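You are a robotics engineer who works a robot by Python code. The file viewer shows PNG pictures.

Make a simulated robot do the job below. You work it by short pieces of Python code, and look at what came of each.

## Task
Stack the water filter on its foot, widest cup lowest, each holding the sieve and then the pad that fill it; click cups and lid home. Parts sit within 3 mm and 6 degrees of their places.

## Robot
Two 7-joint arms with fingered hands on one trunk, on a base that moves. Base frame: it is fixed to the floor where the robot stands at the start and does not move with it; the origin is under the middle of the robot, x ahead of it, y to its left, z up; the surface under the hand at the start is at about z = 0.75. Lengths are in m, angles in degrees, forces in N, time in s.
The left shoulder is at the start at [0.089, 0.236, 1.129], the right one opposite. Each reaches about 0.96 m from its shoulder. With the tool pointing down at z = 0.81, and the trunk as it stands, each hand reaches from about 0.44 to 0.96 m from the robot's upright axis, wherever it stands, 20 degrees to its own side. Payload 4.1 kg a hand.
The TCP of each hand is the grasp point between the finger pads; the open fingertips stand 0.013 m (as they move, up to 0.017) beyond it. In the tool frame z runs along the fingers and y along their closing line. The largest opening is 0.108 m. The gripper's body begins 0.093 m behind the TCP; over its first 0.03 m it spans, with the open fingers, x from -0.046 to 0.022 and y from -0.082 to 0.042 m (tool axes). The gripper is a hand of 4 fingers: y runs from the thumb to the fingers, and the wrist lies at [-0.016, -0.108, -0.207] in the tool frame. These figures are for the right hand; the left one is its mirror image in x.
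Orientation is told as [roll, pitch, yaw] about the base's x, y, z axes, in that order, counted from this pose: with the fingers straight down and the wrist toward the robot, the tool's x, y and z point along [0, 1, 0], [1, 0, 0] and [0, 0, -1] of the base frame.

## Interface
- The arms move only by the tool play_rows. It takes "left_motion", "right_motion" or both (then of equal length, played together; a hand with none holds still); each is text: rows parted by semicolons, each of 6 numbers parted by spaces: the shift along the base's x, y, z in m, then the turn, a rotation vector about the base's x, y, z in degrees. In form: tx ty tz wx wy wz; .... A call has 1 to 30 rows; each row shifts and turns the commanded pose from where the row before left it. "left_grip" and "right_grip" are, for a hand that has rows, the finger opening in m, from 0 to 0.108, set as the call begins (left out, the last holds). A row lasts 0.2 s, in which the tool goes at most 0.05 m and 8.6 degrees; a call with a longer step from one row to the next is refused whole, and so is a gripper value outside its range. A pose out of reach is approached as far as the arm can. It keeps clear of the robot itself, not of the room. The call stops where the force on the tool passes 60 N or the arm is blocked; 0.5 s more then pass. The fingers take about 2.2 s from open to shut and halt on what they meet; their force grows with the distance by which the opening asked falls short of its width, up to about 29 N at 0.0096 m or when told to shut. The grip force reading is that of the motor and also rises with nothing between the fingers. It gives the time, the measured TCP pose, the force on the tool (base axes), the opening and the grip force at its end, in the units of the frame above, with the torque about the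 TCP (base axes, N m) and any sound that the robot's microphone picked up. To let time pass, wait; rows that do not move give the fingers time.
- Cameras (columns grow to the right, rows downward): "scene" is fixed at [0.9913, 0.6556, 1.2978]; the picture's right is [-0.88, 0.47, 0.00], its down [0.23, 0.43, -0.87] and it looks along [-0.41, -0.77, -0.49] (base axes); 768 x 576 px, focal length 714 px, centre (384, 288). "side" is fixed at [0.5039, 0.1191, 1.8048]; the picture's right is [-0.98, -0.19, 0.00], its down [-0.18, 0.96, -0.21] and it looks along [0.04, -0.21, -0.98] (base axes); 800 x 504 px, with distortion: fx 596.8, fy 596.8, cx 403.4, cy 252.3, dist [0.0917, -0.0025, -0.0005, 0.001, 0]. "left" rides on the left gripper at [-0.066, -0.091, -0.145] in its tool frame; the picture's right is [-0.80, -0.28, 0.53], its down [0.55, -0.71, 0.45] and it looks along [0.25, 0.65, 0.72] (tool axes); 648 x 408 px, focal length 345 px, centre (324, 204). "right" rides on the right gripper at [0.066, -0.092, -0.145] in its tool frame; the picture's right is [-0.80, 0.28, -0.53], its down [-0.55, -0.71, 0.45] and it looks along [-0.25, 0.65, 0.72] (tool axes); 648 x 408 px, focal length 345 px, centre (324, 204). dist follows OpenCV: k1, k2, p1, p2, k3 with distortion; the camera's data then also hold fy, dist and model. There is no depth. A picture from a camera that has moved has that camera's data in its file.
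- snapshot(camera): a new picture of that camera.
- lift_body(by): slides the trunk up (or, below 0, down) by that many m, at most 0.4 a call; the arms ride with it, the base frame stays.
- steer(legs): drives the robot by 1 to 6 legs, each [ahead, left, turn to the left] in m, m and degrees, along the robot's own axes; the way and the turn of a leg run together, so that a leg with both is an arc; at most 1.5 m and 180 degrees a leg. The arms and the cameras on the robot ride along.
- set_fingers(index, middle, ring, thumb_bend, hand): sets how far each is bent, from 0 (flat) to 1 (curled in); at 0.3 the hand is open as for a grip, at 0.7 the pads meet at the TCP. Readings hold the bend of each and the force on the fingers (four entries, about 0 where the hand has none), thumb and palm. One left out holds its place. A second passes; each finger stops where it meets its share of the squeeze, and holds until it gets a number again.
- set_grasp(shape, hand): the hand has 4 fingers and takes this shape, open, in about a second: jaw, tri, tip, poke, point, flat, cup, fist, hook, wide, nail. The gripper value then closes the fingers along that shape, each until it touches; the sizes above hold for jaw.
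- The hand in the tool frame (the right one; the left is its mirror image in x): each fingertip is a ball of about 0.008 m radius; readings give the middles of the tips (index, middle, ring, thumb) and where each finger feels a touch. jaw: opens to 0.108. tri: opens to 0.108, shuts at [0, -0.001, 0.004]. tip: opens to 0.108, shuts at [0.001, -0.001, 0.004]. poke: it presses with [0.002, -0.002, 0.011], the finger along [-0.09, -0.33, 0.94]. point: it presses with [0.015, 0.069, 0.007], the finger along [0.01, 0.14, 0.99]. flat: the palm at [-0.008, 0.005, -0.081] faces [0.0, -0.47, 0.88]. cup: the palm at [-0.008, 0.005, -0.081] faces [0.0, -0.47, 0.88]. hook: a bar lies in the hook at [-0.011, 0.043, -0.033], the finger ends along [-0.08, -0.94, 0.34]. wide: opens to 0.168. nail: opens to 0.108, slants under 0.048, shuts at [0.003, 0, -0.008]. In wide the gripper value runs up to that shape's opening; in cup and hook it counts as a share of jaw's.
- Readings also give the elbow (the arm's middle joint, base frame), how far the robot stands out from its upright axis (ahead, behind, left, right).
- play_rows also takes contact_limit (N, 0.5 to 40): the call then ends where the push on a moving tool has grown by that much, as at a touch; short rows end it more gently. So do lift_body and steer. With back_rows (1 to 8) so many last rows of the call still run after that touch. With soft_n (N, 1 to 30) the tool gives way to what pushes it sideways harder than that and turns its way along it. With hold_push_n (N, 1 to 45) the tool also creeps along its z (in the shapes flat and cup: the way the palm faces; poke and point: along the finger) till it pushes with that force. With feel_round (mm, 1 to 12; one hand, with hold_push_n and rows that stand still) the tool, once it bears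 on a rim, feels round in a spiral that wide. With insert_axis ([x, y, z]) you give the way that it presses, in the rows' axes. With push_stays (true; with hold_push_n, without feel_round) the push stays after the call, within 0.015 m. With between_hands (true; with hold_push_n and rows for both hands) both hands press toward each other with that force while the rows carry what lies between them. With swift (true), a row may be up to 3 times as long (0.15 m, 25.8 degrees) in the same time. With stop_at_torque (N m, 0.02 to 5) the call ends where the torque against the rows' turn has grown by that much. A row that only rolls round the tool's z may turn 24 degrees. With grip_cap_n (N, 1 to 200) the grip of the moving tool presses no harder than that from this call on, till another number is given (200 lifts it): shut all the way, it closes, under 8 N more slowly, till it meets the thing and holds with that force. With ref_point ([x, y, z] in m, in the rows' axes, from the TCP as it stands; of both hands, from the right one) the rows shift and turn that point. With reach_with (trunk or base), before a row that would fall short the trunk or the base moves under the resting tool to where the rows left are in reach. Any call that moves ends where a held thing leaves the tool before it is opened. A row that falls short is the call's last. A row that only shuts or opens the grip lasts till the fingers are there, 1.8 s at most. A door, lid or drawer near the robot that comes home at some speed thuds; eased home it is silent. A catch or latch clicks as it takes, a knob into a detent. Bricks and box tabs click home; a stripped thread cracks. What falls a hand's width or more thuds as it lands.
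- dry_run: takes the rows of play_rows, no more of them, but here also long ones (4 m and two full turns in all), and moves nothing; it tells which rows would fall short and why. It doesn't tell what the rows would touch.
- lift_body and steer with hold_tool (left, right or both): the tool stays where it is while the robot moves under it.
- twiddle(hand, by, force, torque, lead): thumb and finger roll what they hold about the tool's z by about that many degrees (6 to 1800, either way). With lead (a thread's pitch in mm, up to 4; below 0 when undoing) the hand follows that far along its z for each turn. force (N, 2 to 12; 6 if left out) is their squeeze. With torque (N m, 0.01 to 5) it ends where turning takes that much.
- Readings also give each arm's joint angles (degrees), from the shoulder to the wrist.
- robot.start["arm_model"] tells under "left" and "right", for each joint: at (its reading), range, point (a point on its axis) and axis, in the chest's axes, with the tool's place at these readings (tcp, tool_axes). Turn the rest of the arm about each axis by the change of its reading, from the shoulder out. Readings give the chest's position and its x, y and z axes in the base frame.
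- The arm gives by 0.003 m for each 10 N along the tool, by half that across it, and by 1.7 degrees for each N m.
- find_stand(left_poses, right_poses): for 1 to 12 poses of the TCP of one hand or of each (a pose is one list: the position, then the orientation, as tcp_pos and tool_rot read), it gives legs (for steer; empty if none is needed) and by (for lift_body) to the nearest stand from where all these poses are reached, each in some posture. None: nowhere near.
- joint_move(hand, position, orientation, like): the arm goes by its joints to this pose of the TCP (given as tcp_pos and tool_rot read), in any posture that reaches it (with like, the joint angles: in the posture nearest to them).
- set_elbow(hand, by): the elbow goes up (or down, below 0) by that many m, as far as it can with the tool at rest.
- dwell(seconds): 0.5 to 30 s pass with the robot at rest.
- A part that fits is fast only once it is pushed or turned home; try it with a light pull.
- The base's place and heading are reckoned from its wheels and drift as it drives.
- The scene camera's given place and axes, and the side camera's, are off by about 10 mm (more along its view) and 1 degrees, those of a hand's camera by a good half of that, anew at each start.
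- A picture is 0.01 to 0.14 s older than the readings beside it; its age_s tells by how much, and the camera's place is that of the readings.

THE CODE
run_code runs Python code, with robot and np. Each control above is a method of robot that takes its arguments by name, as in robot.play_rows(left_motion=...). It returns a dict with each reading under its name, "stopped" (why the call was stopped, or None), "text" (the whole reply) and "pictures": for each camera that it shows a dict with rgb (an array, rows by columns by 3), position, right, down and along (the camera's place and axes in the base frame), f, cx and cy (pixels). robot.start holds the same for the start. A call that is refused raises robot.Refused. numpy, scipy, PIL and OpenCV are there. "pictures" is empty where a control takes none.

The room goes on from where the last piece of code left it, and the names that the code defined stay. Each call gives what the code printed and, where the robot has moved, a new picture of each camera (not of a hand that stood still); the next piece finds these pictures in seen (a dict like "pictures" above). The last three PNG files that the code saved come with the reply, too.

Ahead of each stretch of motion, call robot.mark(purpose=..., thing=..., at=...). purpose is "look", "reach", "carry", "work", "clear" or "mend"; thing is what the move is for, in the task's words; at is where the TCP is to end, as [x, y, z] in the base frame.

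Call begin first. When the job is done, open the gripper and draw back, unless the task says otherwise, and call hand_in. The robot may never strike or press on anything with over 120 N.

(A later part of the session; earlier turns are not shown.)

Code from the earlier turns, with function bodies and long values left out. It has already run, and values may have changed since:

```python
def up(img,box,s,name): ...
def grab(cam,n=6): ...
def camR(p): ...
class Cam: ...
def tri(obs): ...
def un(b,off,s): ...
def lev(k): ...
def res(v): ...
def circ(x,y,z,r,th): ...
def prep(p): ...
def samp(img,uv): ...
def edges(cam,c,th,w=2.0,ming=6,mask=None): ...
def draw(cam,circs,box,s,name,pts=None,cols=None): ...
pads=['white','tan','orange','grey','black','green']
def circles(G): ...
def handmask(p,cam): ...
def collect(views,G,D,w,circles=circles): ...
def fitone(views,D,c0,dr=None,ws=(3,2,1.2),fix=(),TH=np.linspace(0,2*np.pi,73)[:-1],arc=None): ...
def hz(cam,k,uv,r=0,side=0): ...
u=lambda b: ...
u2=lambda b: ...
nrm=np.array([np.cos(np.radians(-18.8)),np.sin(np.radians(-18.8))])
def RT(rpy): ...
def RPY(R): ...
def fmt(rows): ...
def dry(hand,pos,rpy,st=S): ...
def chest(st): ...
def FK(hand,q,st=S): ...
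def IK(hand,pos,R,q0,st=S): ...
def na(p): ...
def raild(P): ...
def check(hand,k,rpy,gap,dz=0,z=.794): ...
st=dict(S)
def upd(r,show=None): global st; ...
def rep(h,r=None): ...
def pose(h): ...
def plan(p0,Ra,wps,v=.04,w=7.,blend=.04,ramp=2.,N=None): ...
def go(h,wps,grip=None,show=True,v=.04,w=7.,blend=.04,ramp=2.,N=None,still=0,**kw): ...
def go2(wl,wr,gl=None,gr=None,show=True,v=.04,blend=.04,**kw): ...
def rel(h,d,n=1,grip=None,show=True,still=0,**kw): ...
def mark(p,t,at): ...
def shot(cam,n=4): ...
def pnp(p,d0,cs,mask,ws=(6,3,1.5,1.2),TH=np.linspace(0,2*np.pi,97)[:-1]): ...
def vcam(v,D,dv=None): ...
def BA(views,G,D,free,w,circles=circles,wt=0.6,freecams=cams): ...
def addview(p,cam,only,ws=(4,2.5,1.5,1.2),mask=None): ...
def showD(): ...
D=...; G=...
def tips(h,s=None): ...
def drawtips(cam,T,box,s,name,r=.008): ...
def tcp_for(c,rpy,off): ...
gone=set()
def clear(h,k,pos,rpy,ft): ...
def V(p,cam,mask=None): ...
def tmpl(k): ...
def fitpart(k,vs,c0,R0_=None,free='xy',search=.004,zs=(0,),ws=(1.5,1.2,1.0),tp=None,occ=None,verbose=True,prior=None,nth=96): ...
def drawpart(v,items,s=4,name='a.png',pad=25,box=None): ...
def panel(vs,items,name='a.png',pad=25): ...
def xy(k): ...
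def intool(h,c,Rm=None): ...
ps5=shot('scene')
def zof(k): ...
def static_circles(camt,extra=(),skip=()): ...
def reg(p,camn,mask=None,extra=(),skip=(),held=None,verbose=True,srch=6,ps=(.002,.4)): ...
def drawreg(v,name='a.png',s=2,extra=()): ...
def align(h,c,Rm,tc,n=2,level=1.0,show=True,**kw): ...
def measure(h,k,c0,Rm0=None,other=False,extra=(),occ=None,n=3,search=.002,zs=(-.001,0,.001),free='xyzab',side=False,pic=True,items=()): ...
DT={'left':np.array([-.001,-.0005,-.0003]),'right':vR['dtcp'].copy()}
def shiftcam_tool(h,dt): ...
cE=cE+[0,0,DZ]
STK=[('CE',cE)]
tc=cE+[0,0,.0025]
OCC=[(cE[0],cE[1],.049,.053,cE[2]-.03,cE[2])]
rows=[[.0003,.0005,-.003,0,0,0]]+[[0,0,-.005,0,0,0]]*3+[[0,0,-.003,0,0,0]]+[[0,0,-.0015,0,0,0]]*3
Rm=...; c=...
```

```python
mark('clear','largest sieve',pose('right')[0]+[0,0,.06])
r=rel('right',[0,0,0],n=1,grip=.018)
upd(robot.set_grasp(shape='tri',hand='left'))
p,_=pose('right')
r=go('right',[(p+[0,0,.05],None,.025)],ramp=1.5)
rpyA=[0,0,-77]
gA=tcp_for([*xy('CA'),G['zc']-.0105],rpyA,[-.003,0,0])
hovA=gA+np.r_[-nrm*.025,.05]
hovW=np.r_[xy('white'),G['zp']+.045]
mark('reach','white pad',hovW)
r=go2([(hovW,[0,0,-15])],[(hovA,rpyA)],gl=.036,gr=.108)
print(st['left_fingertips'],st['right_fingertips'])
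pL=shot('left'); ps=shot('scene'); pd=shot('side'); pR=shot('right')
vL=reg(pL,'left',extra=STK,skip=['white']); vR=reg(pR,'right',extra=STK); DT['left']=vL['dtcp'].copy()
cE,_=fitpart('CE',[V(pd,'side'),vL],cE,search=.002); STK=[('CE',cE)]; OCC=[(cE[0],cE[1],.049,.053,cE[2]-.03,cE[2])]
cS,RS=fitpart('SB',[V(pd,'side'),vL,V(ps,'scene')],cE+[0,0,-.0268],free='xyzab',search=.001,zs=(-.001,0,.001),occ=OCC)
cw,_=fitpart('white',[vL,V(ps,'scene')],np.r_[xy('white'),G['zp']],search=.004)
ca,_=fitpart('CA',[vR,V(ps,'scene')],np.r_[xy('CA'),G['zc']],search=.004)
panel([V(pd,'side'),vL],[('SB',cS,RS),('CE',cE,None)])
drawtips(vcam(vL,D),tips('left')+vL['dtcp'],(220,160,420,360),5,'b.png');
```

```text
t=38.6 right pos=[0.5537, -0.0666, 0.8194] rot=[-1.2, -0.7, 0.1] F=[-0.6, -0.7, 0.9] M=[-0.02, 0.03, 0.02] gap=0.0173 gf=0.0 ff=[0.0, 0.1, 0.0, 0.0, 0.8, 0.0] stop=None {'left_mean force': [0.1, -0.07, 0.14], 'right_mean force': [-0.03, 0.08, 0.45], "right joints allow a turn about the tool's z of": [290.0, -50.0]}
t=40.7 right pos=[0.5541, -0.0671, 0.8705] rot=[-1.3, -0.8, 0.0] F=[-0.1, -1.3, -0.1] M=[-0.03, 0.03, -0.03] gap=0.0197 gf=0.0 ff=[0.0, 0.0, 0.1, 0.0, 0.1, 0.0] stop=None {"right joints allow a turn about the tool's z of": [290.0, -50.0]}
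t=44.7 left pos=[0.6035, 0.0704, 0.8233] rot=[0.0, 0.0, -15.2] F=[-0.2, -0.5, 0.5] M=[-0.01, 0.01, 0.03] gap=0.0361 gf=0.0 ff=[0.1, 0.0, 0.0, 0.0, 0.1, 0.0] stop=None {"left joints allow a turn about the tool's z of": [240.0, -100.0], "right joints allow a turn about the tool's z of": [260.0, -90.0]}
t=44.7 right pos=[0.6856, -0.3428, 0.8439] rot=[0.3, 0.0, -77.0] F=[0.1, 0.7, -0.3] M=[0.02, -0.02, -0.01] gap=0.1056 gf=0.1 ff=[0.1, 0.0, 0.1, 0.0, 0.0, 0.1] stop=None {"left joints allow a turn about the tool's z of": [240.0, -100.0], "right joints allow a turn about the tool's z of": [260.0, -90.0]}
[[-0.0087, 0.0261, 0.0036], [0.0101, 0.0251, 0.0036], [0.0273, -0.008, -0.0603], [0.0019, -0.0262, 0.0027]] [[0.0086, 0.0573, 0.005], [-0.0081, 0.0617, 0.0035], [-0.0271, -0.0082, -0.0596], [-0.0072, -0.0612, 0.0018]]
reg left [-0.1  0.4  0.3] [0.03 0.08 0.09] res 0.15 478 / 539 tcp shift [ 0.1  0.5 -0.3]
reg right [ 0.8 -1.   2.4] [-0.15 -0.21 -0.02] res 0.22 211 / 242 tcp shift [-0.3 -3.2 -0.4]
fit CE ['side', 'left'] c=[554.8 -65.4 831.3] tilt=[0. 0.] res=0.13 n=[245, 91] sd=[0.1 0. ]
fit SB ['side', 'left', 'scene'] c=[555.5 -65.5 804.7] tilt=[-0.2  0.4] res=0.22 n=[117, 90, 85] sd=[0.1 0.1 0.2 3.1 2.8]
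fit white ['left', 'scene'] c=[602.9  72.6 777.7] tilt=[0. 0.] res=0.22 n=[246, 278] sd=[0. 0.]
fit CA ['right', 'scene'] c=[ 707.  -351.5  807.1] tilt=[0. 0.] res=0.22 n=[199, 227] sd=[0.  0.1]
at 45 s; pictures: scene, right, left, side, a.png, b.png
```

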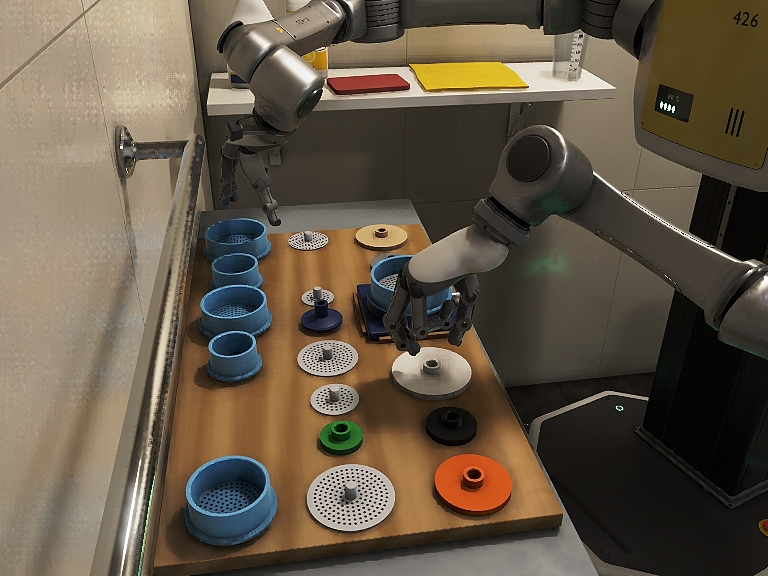

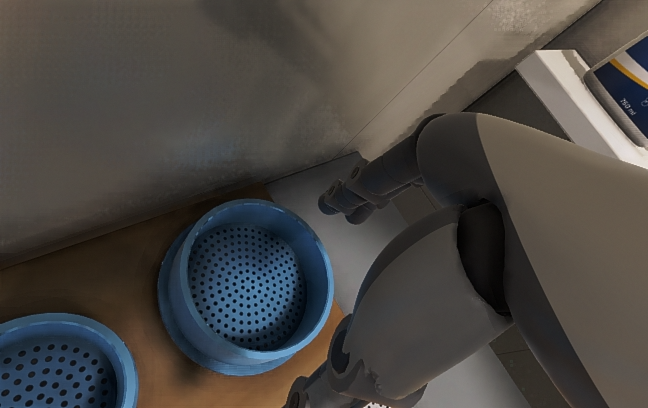

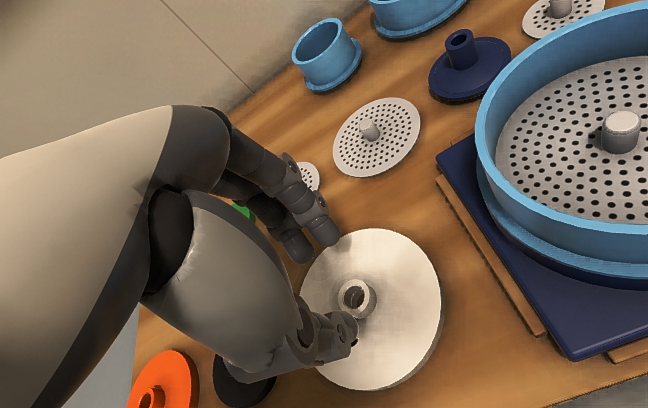

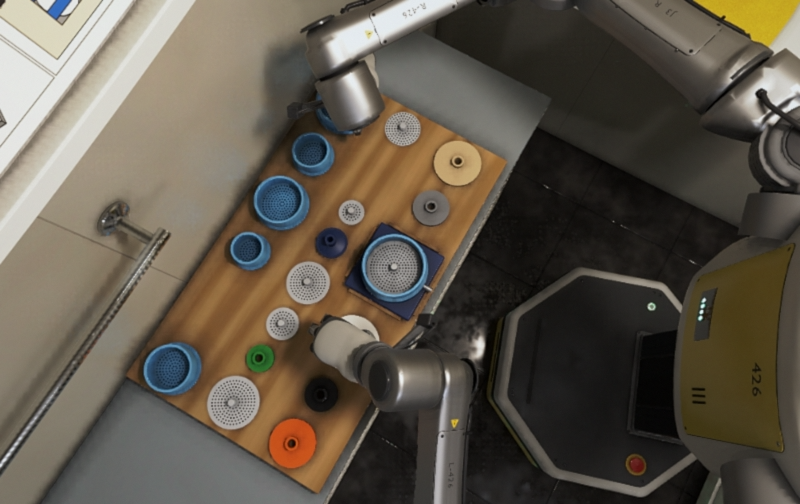

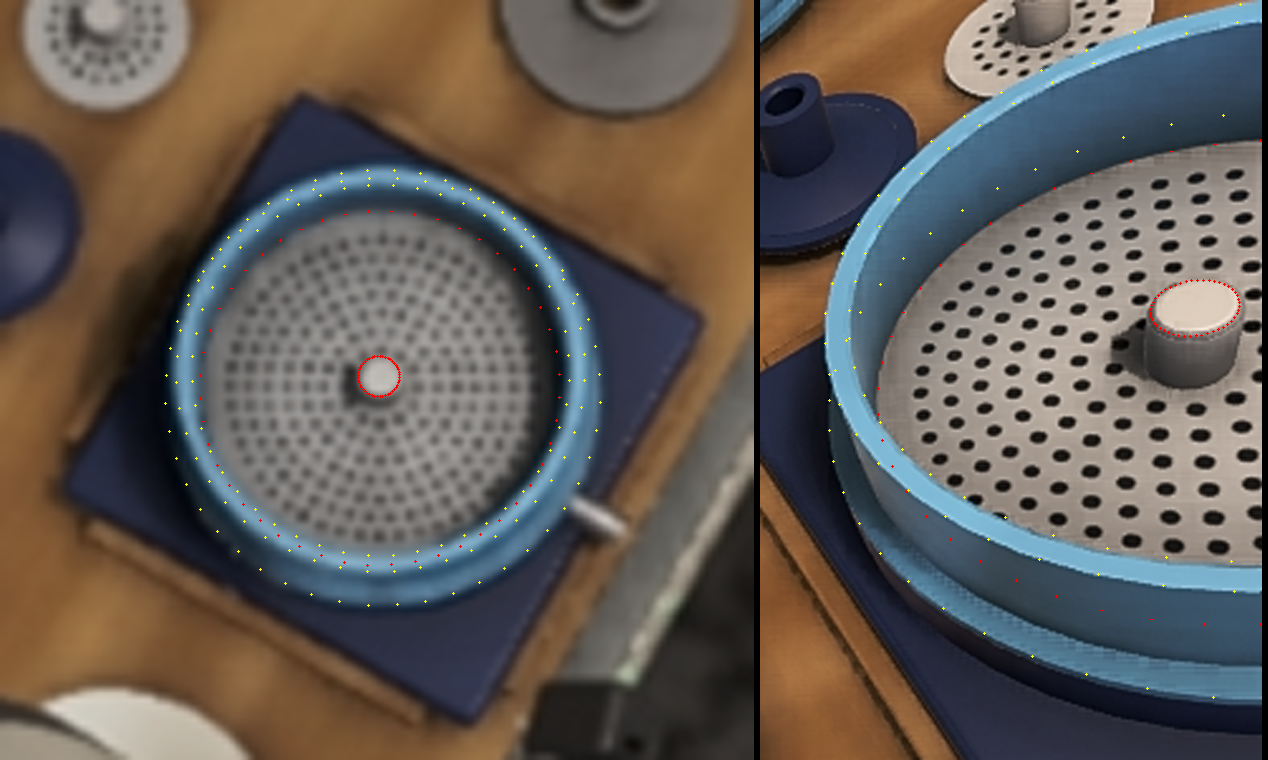

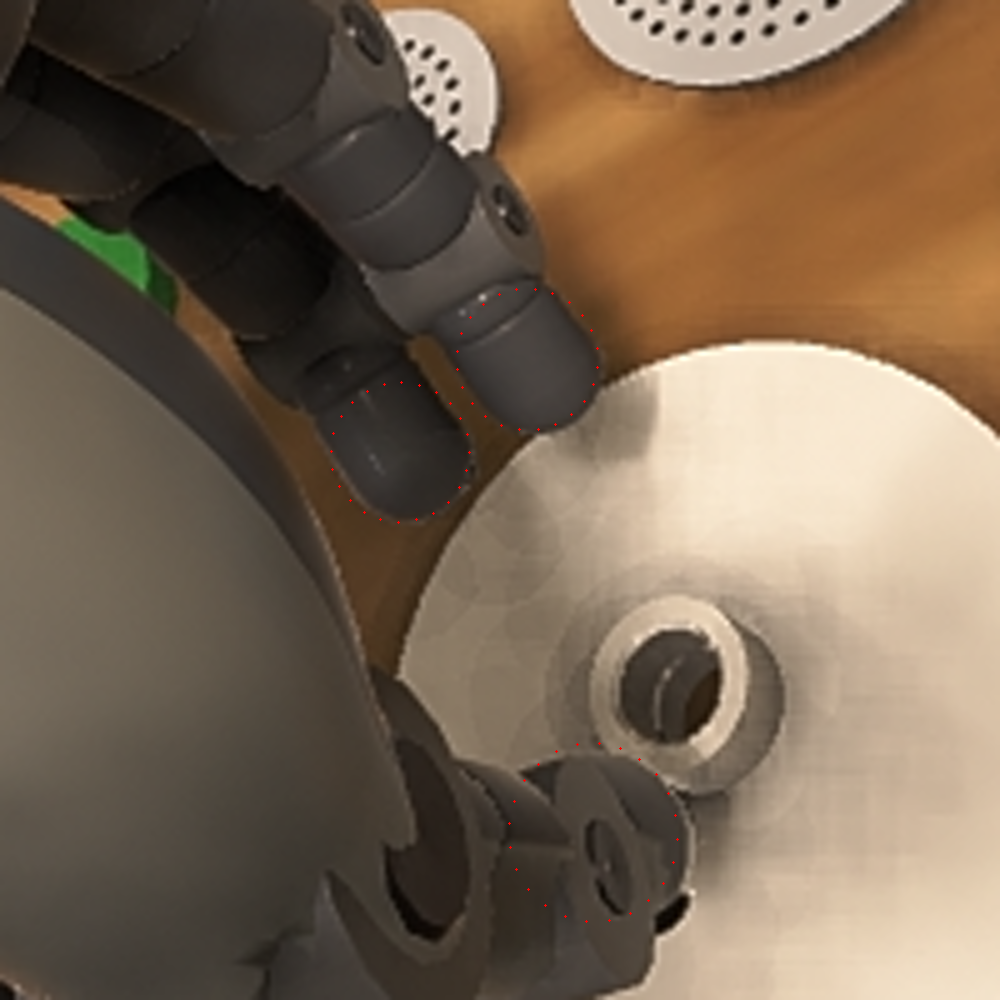

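```python
rpy=[0,0,-15]
g=tcp_for(cw,rpy,[0,.001,.0124])-DT['left']
mark('reach','white pad',g)
r=go('left',[(g+[0,0,.004],rpy,.016),(g,rpy,.004)],blend=.002,ramp=1.5)
print(st['left_fingertips'],st.get('left_touch'),g)
pL=shot('left',2); vL=reg(pL,'left',extra=STK,skip=['white'])
c,Rm=fitpart('white',[vL],cw)
p,R=pose('left'); off=R.T@(c-p-vL['dtcp']); print('in tool',np.round(off*1e3,1))
```

```text
t=46.2 left pos=[0.6012, 0.0724, 0.7907] rot=[0.0, 0.2, -14.7] F=[0.0, -0.1, 3.1] M=[0.02, 0.03, -0.02] gap=0.0364 gf=0.0 ff=[0.8, 0.1, 0.0, 0.0, 1.6, 0.0] stop=None {"left joints allow a turn about the tool's z of": [230.0, -100.0]}
[[-0.0087, 0.0261, 0.0036], [0.0101, 0.0251, 0.0036], [0.0273, -0.008, -0.0603], [0.0019, -0.0262, 0.0027]] [[-0.0126, 0.0261, 0.0134], None, None, [-0.0021, -0.029, 0.0128]] [0.60192366 0.07231082 0.79033171]
reg left [ 1.3 -1.   0.2] [0.03 0.01 0.07] res 0.12 283 / 318 tcp shift [ 0.  -1.5 -0.5]
fit white ['left'] c=[603.   72.7 777.7] tilt=[0. 0.] res=0.29 n=[210] sd=[0. 0.]
in tool [ 2.2  1.4 12.6]
at 46 s; pictures: scene, left, side
```

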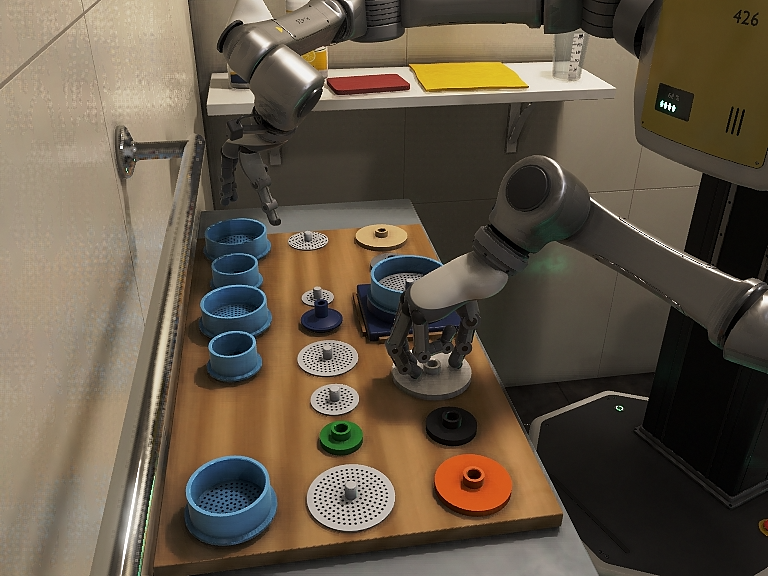

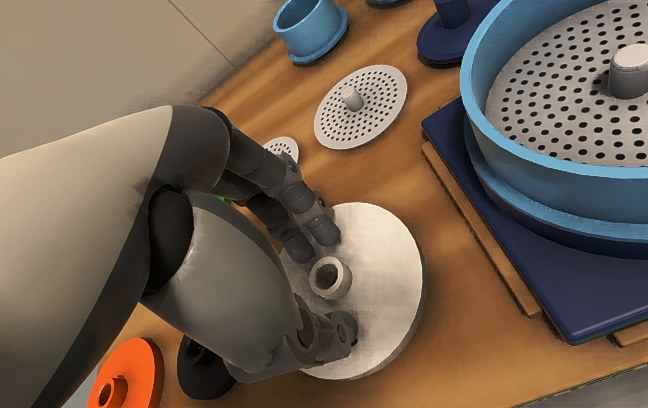

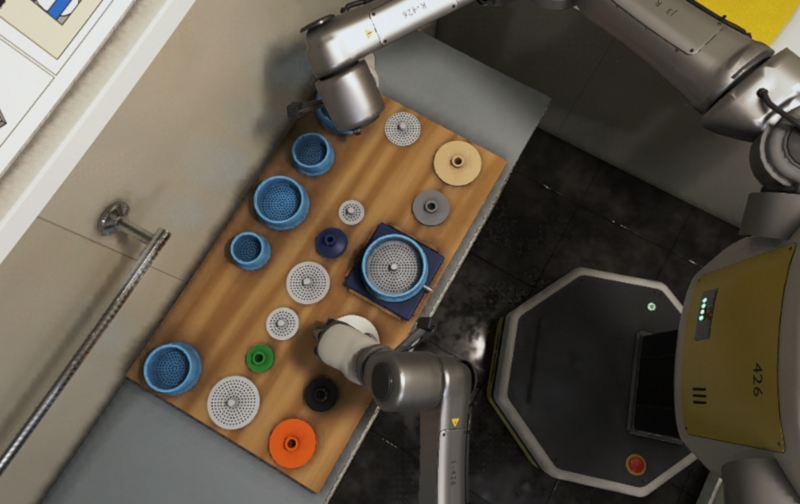

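```python
r=rel('left',[.0005,.001,.0015],n=1,still=6,grip=0.0,grip_cap_n=10)
print(st['left_fingertips'],st.get('left_touch'))
pL=shot('left',2); vL=reg(pL,'left',extra=STK,skip=['white'])
c,Rm=fitpart('white',[vL,V(shot('scene',2),'scene')],cw,free='xyzab',zs=(0,.001))
p,R=pose('left'); off=R.T@(c-p-vL['dtcp']); print('in tool',np.round(off*1e3,1))
assert st['left_finger_force']>4
gone.add('white')
tc=np.r_[cS[:2],cE[2]+.007+.006]
tgt=tcp_for(tc,rpy,off)-DT['left']
mark('carry','white pad',tgt-[0,0,.032])
r=go('left',[(np.r_[p[:2],tgt[2]+.012],None,.028),(tgt+[0,0,.012],rpy),(tgt,rpy,.015)],blend=.025)
print(st['left_fingertips'],st.get('left_touch'))
c,Rm,vs=measure('left','white',tc,extra=STK,search=.003,zs=(-.002,-.001,0,.001),items=[('CE',cE,None)])
print('err',np.round((c-cE)*1e3,1))
```

```text
t=48.1 left pos=[0.6014, 0.075, 0.79] rot=[0.0, 0.2, -14.7] F=[0.4, -0.5, 0.3] M=[0.01, 0.05, 0.02] gap=0.0133 gf=7.8 ff=[3.9, 3.7, 0.0, 0.0, 6.9, 0.1] stop=None {'left_mean force': [-0.14, 0.03, 0.64], 'right_mean force': [0.16, -0.11, 0.06], "left joints allow a turn about the tool's z of": [230.0, -100.0]}
[[-0.0102, 0.0156, 0.0041], [0.0093, 0.0122, 0.0049], [0.027, -0.0075, -0.0643], [0.0004, -0.0146, 0.0028]] [[-0.0072, 0.0103, 0.0032], [0.0038, 0.0096, 0.0045], None, [-0.0017, -0.0103, 0.0037]]
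reg left [-0.7  0.4 -0. ] [ 0.   -0.    0.02] res 0.12 280 / 318 tcp shift [0.1 0.8 0.2]
fit white ['left', 'scene'] c=[601.7  71.7 777.7] tilt=[-0.1 -0.2] res=0.20 n=[190, 201] sd=[0.1 0.  0.1 3.4 3.2]
in tool [-3.9  1.3 12.6]
t=50.6 left pos=[0.5548, -0.064, 0.86] rot=[0.2, -0.2, -15.0] F=[0.6, -0.6, 0.3] M=[-0.01, -0.01, 0.01] gap=0.0109 gf=9.9 ff=[6.6, 3.3, 0.1, 0.1, 7.4, 0.0] stop=None {"left joints allow a turn about the tool's z of": [210.0, -80.0]}
[[-0.0102, 0.0156, 0.0041], [0.0099, 0.0094, 0.0041], [0.0273, -0.004, -0.0718], [0.0002, -0.0135, 0.0032]] [[-0.0081, 0.0097, 0.0043], [0.005, 0.0075, 0.004], None, [-0.0029, -0.0094, 0.0032]]
reg left [0.7 0.5 0.1] [ 0.04  0.09 -0.01] res 0.14 611 / 661 tcp shift [-0.5  0.1 -0.6]
fit white ['scene', 'left'] c=[555.3 -66.5 845.1] tilt=[-0.3 -2.2] res=0.25 n=[219, 174] sd=[0.1 0.  0.1 3.  3.3]
err [ 0.6 -1.1 13.8]
at 51 s; pictures: scene, left, side, a.png
```

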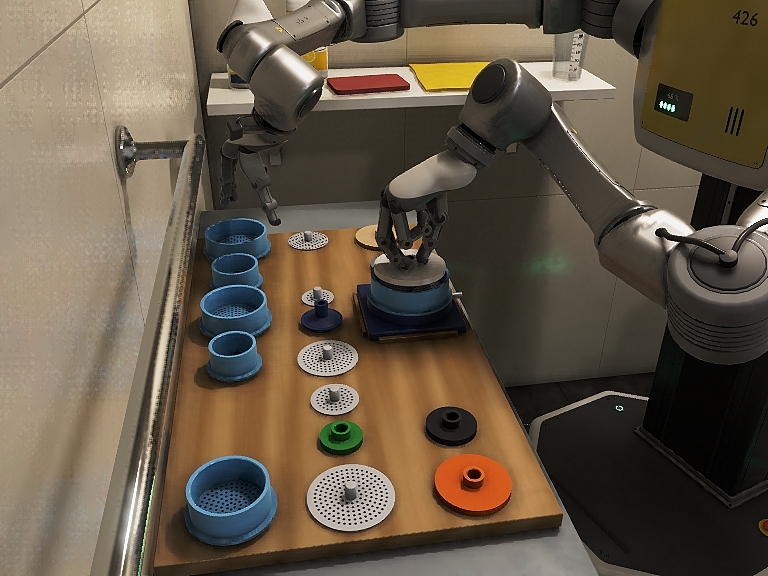

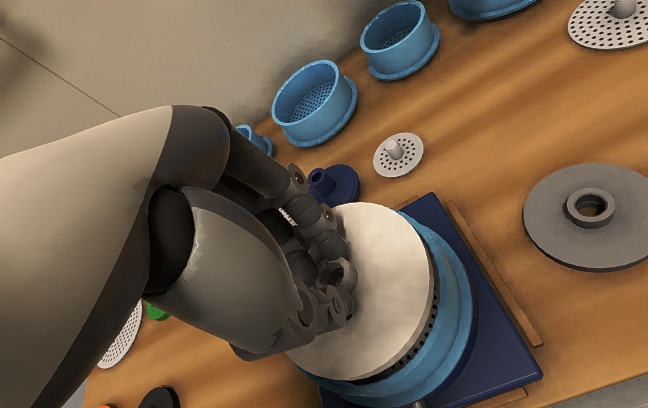

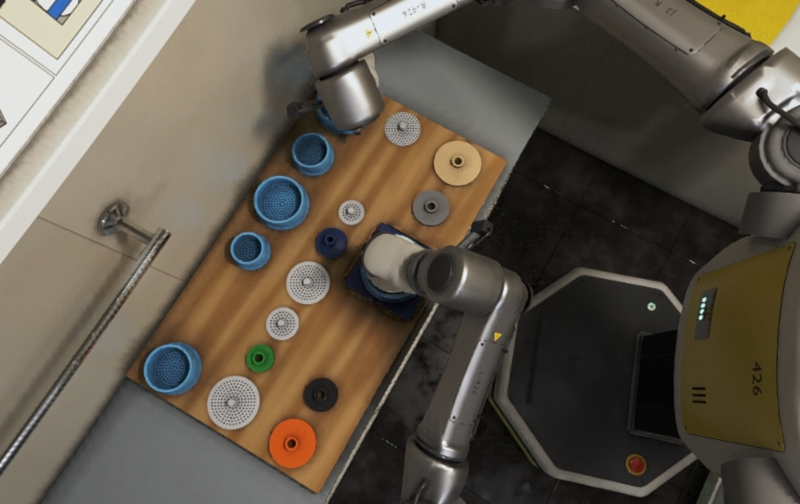

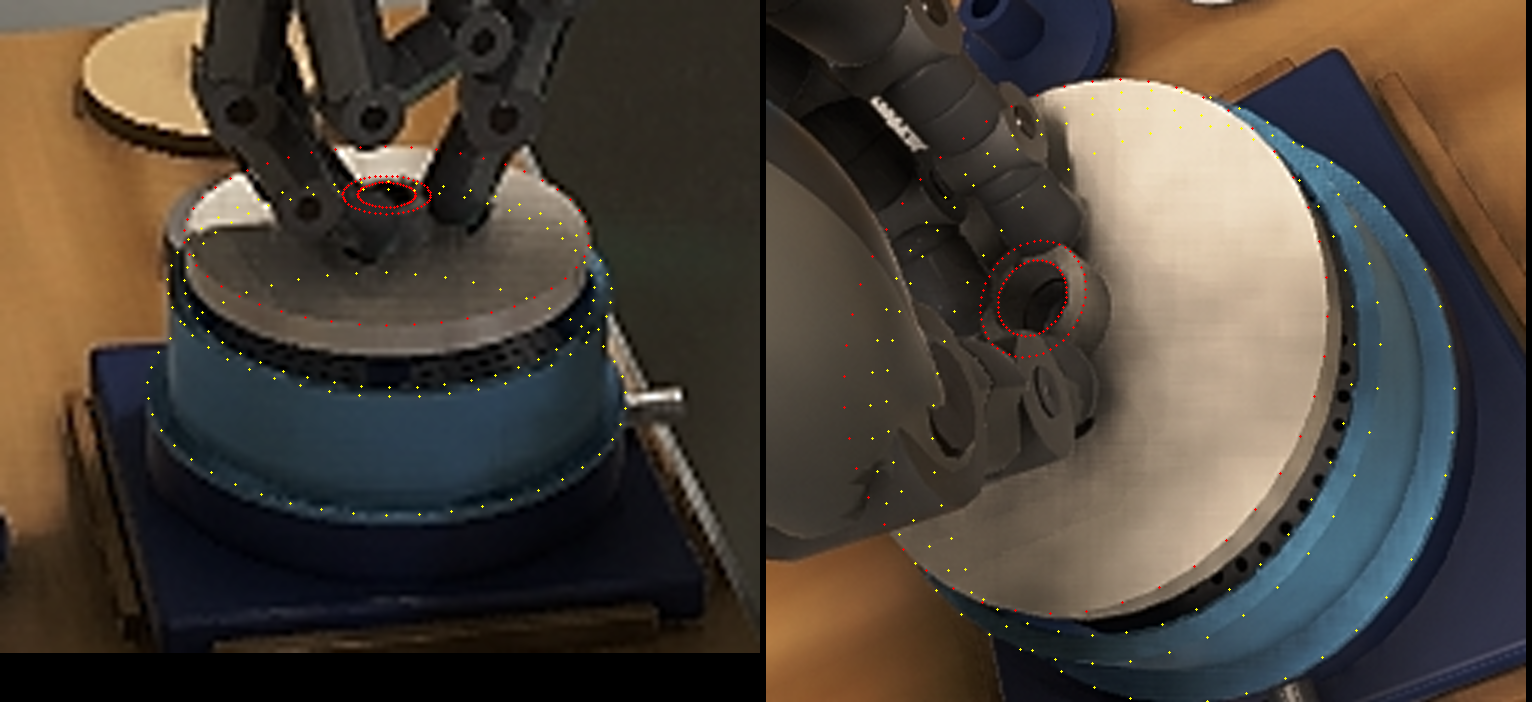

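```python
def insert(h,k,c,Rm,txy,zrim,thick,zend,occ,extra,items,tol=.0007,hover=.003,lim=2.5,maxit=2,ttol=1.5):
    """centre above the mouth, then go down; returns False if not centred"""
    for it in range(maxit):
        err=np.linalg.norm(c[:2]-txy); tilt=np.degrees(np.linalg.norm(Rm[:2,2]))
        if err<tol and tilt<ttol: break
        tc=np.r_[txy,min(c[2],zrim+thick+hover)]
        align(h,c,Rm,tc,n=2 if it==0 else 1,level=1.0 if tilt>.7 else 0.)
        c,Rm,vs=measure(h,k,tc,extra=extra,search=.0015,items=items)
        print('  err',np.round((c-np.r_[txy,zrim])*1e3,1))
    err=np.linalg.norm(c[:2]-txy)
    if err>tol+.0003: return c,Rm,False
    e=(txy-c[:2])*.8; dz=c[2]-zend
    steps=[.002]; rest=dz-.002-.002
    n=max(1,int(np.ceil(rest/.005))); steps+=[rest/n]*n+([.0015]*3 if lim else [.002])
    rows=[[e[0],e[1],-steps[0],0,0,0]]+[[0,0,-s_,0,0,0] for s_ in steps[1:]]
    p0=pose(h)[0]
    upd(robot.play_rows(**{h+'_motion':fmt(rows)},contact_limit=lim or 2.5),h)
    c0=c+pose(h)[0]-p0
    c,Rm,vs=measure(h,k,c0,extra=extra,search=.001,zs=(-.002,-.001,0,.001,.002),occ=occ,items=items)
    print('  err',np.round((c-np.r_[txy,zrim])*1e3,1),'to go',round((c[2]-zend)*1e3,1))
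    return c,Rm,True
def rep(h,r=None):
    r=r or st
    ex={k:v for k,v in r.items() if k in('heard',h+'_mean force')}
    s_=r['stopped']; s_=s_[:75] if s_ else s_
    print(f"t={r['time']} {h} pos={r[h+'_tcp_pos']} rot={r[h+'_tool_rot']} F={r[h+'_force']} M={r[h+'_moment']} gap={r[h+'_finger_gap']} gf={r[h+'_finger_force']} ff={r[h+'_finger forces']} stop={s_}",ex if ex else '')
txy=(cE[:2]+cS[:2])/2
c,Rm,ok=insert('left','white',c,Rm,txy,cE[2],.007,cS[2]+.007,OCC,STK,[('CE',cE,None)])
print(ok,st['left_fingertips'])
```

```text
t=51.5 left pos=[0.5554, -0.0605, 0.8542] rot=[-1.9, -0.5, -15.0] F=[0.1, 0.7, -0.4] M=[0.0, -0.01, 0.02] gap=0.0108 gf=10.5 ff=[6.7, 3.2, 0.0, 0.0, 7.6, 0.0] stop=None 
reg left [ 0.9 -0.5 -0.5] [-0.03 -0.04  0.05] res 0.14 608 / 668 tcp shift [-0.6 -1.1  0.1]
fit white ['scene', 'left'] c=[556.2 -65.  841.5] tilt=[-0.  -0.7] res=0.24 n=[213, 182] sd=[0.1 0.1 0.1 3.2 3.3]
  err [ 1.   0.5 10.2]
t=52.2 left pos=[0.5552, -0.0607, 0.8547] rot=[-1.8, -0.5, -14.9] F=[0.7, 0.0, -0.9] M=[0.04, 0.02, 0.01] gap=0.0107 gf=10.0 ff=[7.4, 4.5, 0.0, 0.1, 7.9, 0.1] stop=None 
reg left [ 1.1 -0.4 -0.3] [0.08 0.06 0.12] res 0.14 626 / 674 tcp shift [-0.6 -0.8 -0.2]
fit white ['scene', 'left'] c=[554.4 -65.6 841.3] tilt=[2. 2.] res=0.24 n=[202, 180] sd=[0.1 0.1 0.1 3.3 3.3]
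  err [-0.8 -0.1 10. ]
t=54.5 left pos=[0.5554, -0.0623, 0.827] rot=[-1.8, -0.5, -15.0] F=[0.6, -0.3, 0.9] M=[0.04, 0.0, -0.01] gap=0.0111 gf=10.1 ff=[7.2, 5.2, 0.1, 0.1, 7.2, 0.0] stop=stopped in row 9 (left hand): the force on the tool changed by as much as w 
reg left [ 1.3 -0.8 -1. ] [ 0.14  0.05 -0.01] res 0.13 529 / 572 tcp shift [-1.2 -1.2  0.4]
fit white ['scene', 'left'] c=[554.8 -66.  814.1] tilt=[-0.6 -0.4] res=0.21 n=[173, 128] sd=[0.1 0.1 0.1 4.9 4.5]
  err [ -0.3  -0.6 -17.2] to go 2.5
True [[-0.0098, 0.0154, 0.0036], [0.0091, 0.0097, 0.0045], [0.0273, -0.004, -0.0718], [0.0002, -0.0135, 0.0032]]
at 54 s; pictures: scene, left, side, a.png
```

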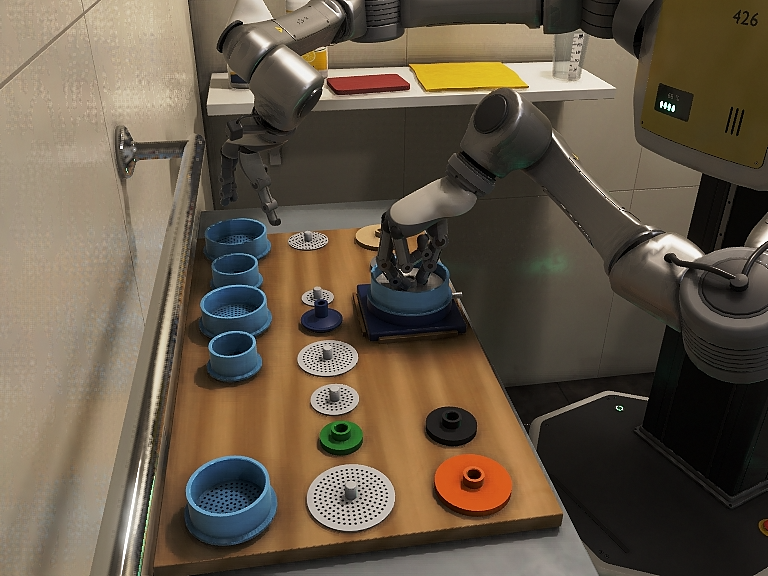

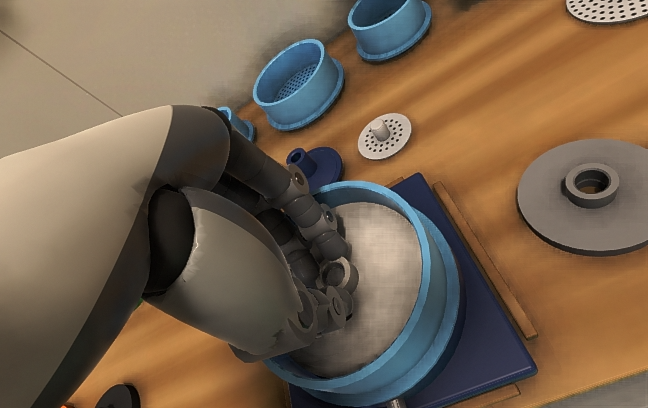

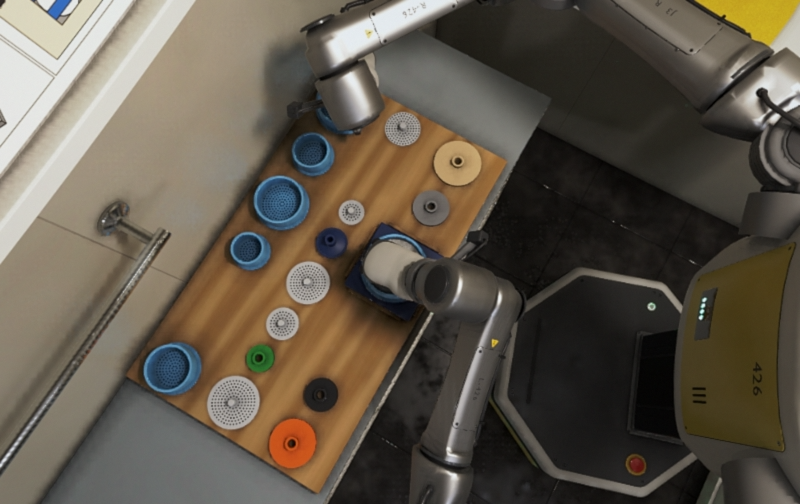

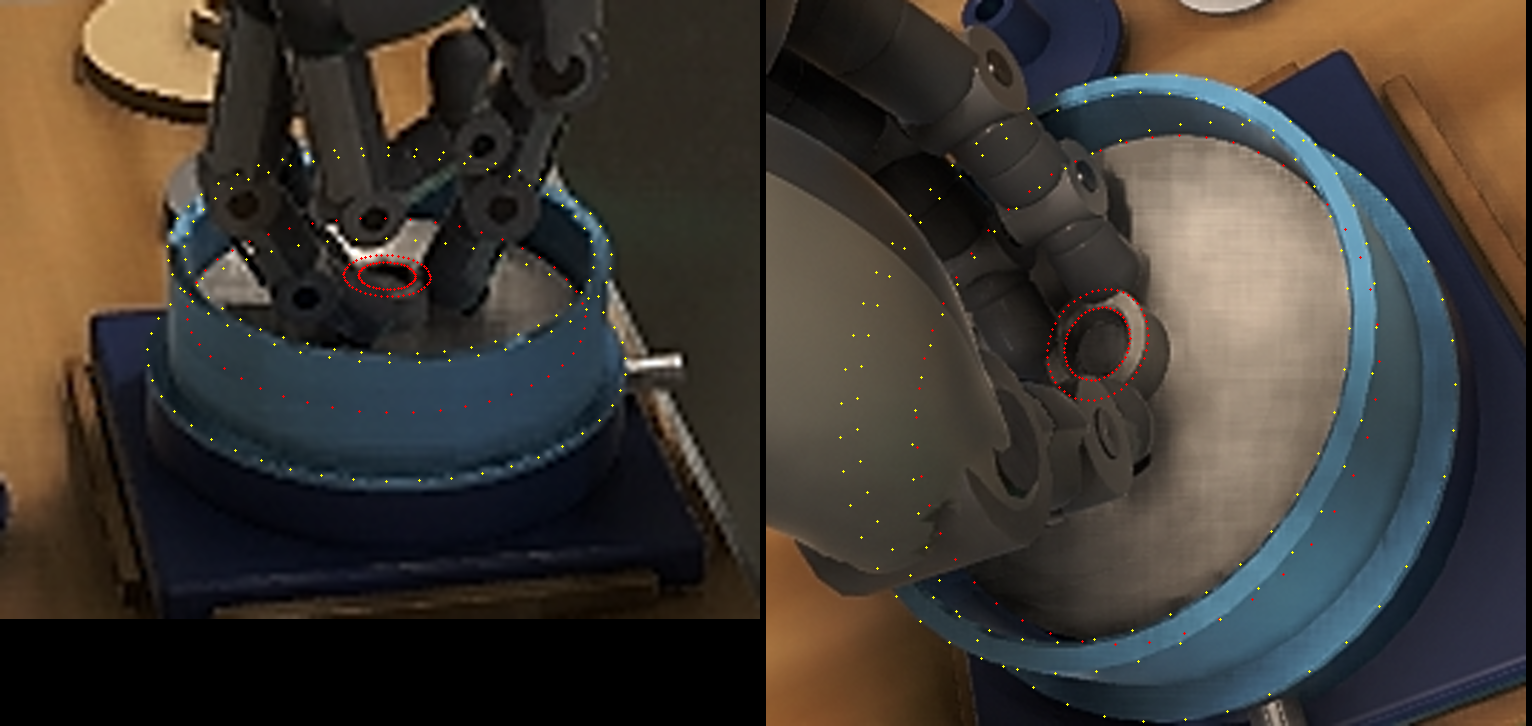

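```python
_t=tmpl
def tmpl(k):
    if k in pads:
        R=.0481-.005*pads.index(k); return [(0,R),(.0098,.0104),(.0098,.0068),(-.007,R)],[(.0068,.0104,0,.0098),(0,R-.0003,-.007,0)]
    return _t(k)
_sc=static_circles
def static_circles(camt,extra=(),skip=()):
    global tmpl
    t2=tmpl; tmpl=_t
    try: return _sc(camt,extra,skip)
    finally: tmpl=t2
p,_=pose('left')
hovF=np.r_[xy('SF'),G['zs']+.05]
mark('clear','white pad',p+[0,0,.05])
r=rel('left',[0,0,0],n=1,grip=.027)
print(st['left_fingertips'])
mark('reach','second sieve',hovF)
r=go('left',[(p+[0,0,.06],None,.025),(hovF+[-.03,-.035,.035],[0,0,0]),(hovF,[0,0,0],.025)],blend=.03)
pL=shot('left'); ps=shot('scene'); pd=shot('side')
vL=reg(pL,'left',skip=['SF']); DT['left']=vL['dtcp'].copy()
cE,_=fitpart('CE',[V(pd,'side'),V(ps,'scene')],cE,search=.002); STK=[('CE',cE)]; OCC=[(cE[0],cE[1],.049,.053,cE[2]-.03,cE[2])]
cP,RP=fitpart('white',[V(pd,'side'),V(ps,'scene')],cE+[0,0,-.019],free='xyzab',search=.001,zs=(-.002,-.001,0,.001,.002),occ=OCC)
cF,_=fitpart('SF',[vL],np.r_[xy('SF'),G['zs']],search=.004)
panel([V(pd,'side'),V(ps,'scene')],[('white',cP,RP),('CE',cE,None)])
```

```text
t=56.0 left pos=[0.5543, -0.0615, 0.8274] rot=[-1.9, -0.5, -15.0] F=[0.5, -0.5, 0.2] M=[0.01, -0.01, 0.03] gap=0.0281 gf=0.0 ff=[0.0, 0.0, 0.0, 0.0, 0.0, 0.1] stop=None {'left_mean force': [0.03, -0.03, 0.21]}
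[[-0.0088, 0.0213, 0.0052], [0.0088, 0.0202, 0.0035], [0.027, -0.0082, -0.0615], [0.0006, -0.0222, 0.003]]
t=59.4 left pos=[0.7771, 0.2054, 0.8224] rot=[-0.3, -0.2, 0.0] F=[0.3, 0.3, 0.6] M=[-0.03, -0.02, 0.0] gap=0.0281 gf=0.0 ff=[0.1, 0.0, 0.0, 0.0, 0.0, 0.0] stop=None 
reg left [ 0.7  0.1 -1.3] [ 0.17 -0.14 -0.02] res 0.20 270 / 284 tcp shift [-1.6 -0.9  0.1]
fit CE ['side', 'scene'] c=[554.7 -65.3 831.3] tilt=[0. 0.] res=0.13 n=[248, 121] sd=[0.1 0.1]
fit white ['side', 'scene'] c=[553.8 -66.3 813.7] tilt=[0.2 0.2] res=0.12 n=[229, 116] sd=[ 0.1  0.1  0.2  5.9 10.5]
fit SF ['left'] c=[775.9 204.5 772.7] tilt=[0. 0.] res=0.23 n=[166] sd=[0.1 0.1]
at 59 s; pictures: scene, left, side, a.png
```

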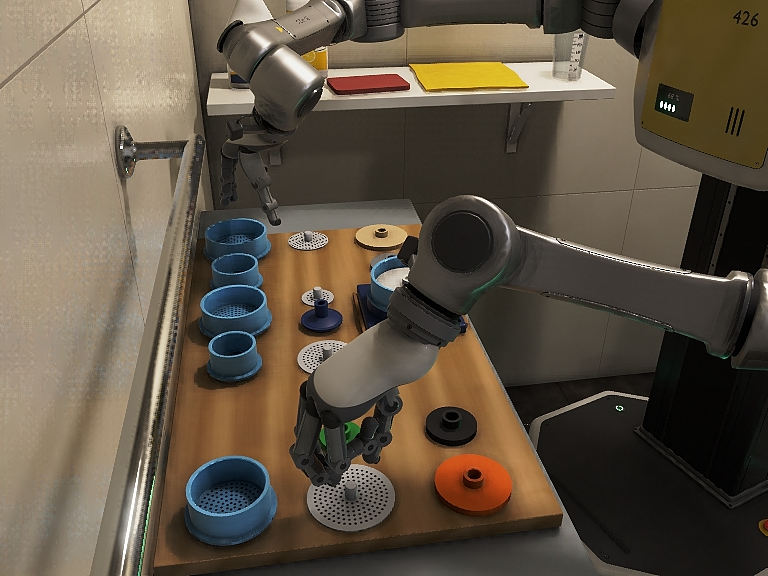

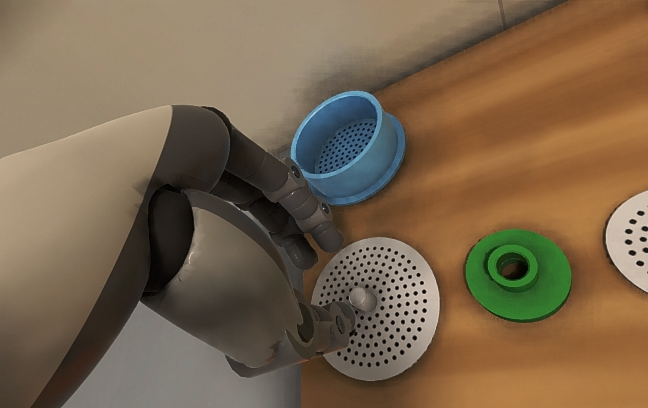

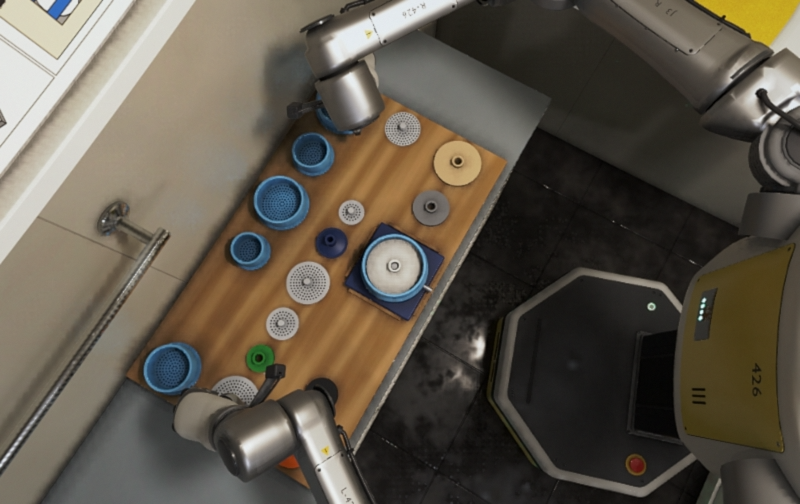

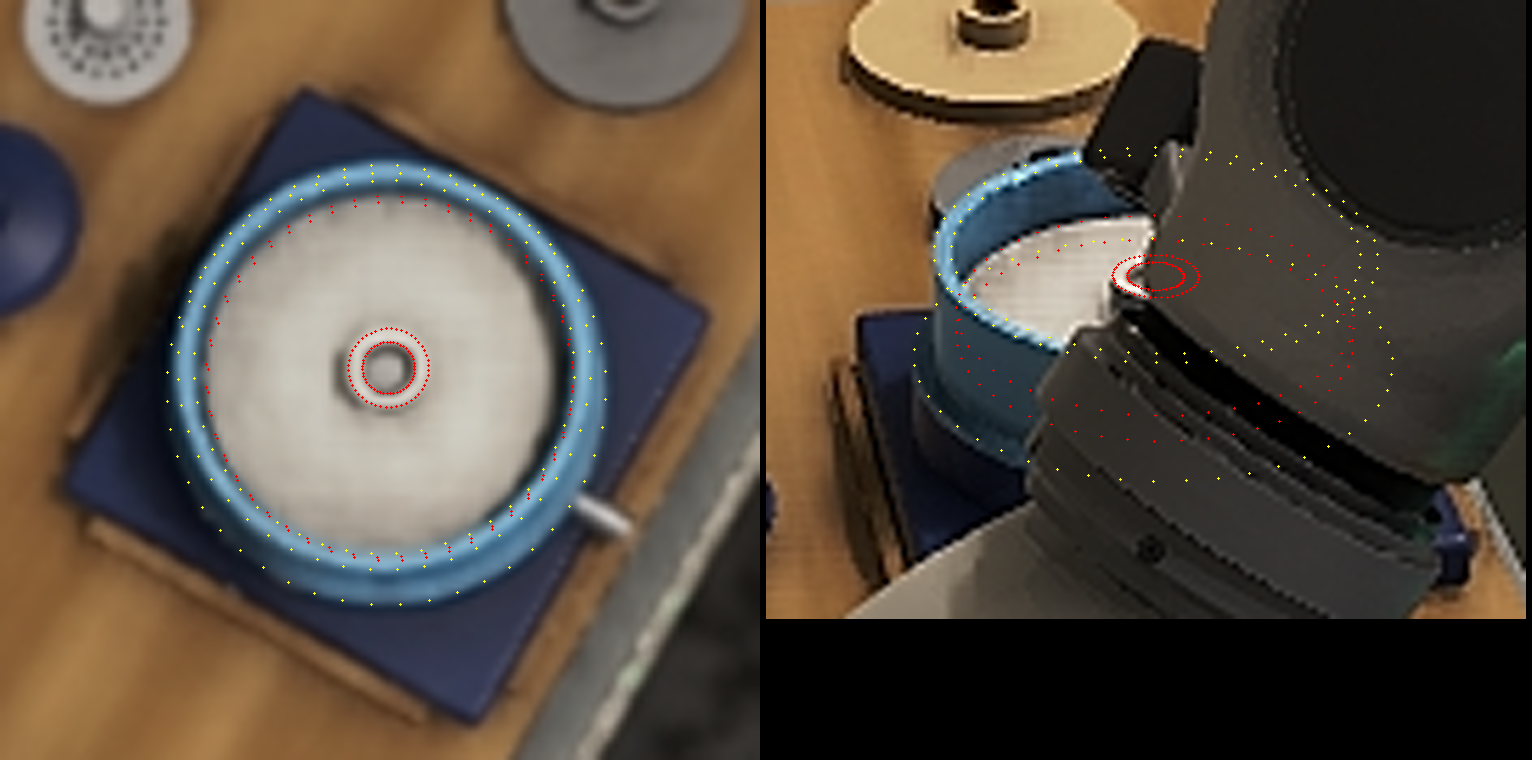

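```python
for z0 in (.769,.7705):
    c_,e,n=fitone([vL|{'C':vcam(vL,D)}],D,(*xy('green'),z0,.0231),ws=(1.5,1.2,1),fix=(0,1,3),arc=(0,60)); print('green bottom',np.round(c_*1e3,1),e,n)
    c_,e,n=fitone([V(ps5,'scene')],D,(*xy('orange'),z0,.0381),ws=(1.5,1.2,1),fix=(0,1,3),arc=(0,60)); print('orange bottom',np.round(c_*1e3,1),e,n)
cam=vcam(vL,D)
draw(cam,[(*xy('green'),G['zp'],.0231),(*xy('green'),G['zp']-.008,.0231),(*xy('SF'),G['zs'],.043),(*xy('SF'),G['zs']-.003,.043)],(330,220,590,395),5.5,'a.png',cols=[(255,0,0),(255,255,0)]*2)
draw(vcam(V(ps5,'scene'),D),[(*xy('orange'),G['zp'],.0381),(*xy('orange'),G['zp']-.008,.0381),(*xy('SF'),G['zs'],.043),(*xy('SF'),G['zs']-.003,.043)],(300,450,520,540),6.5,'b.png',cols=[(255,0,0),(255,255,0)]*2);
```

```text
green bottom [749.3 126.  769.9  23.1] 0.11039404592101221 24
orange bottom [663.  248.2 769.6  38.1] 0.11088827091485347 24
green bottom [749.3 126.  769.9  23.1] 0.11039402660704833 24
orange bottom [663.  248.2 769.6  38.1] 0.11328375660600436 24
at 59 s; pictures: a.png, b.png
```

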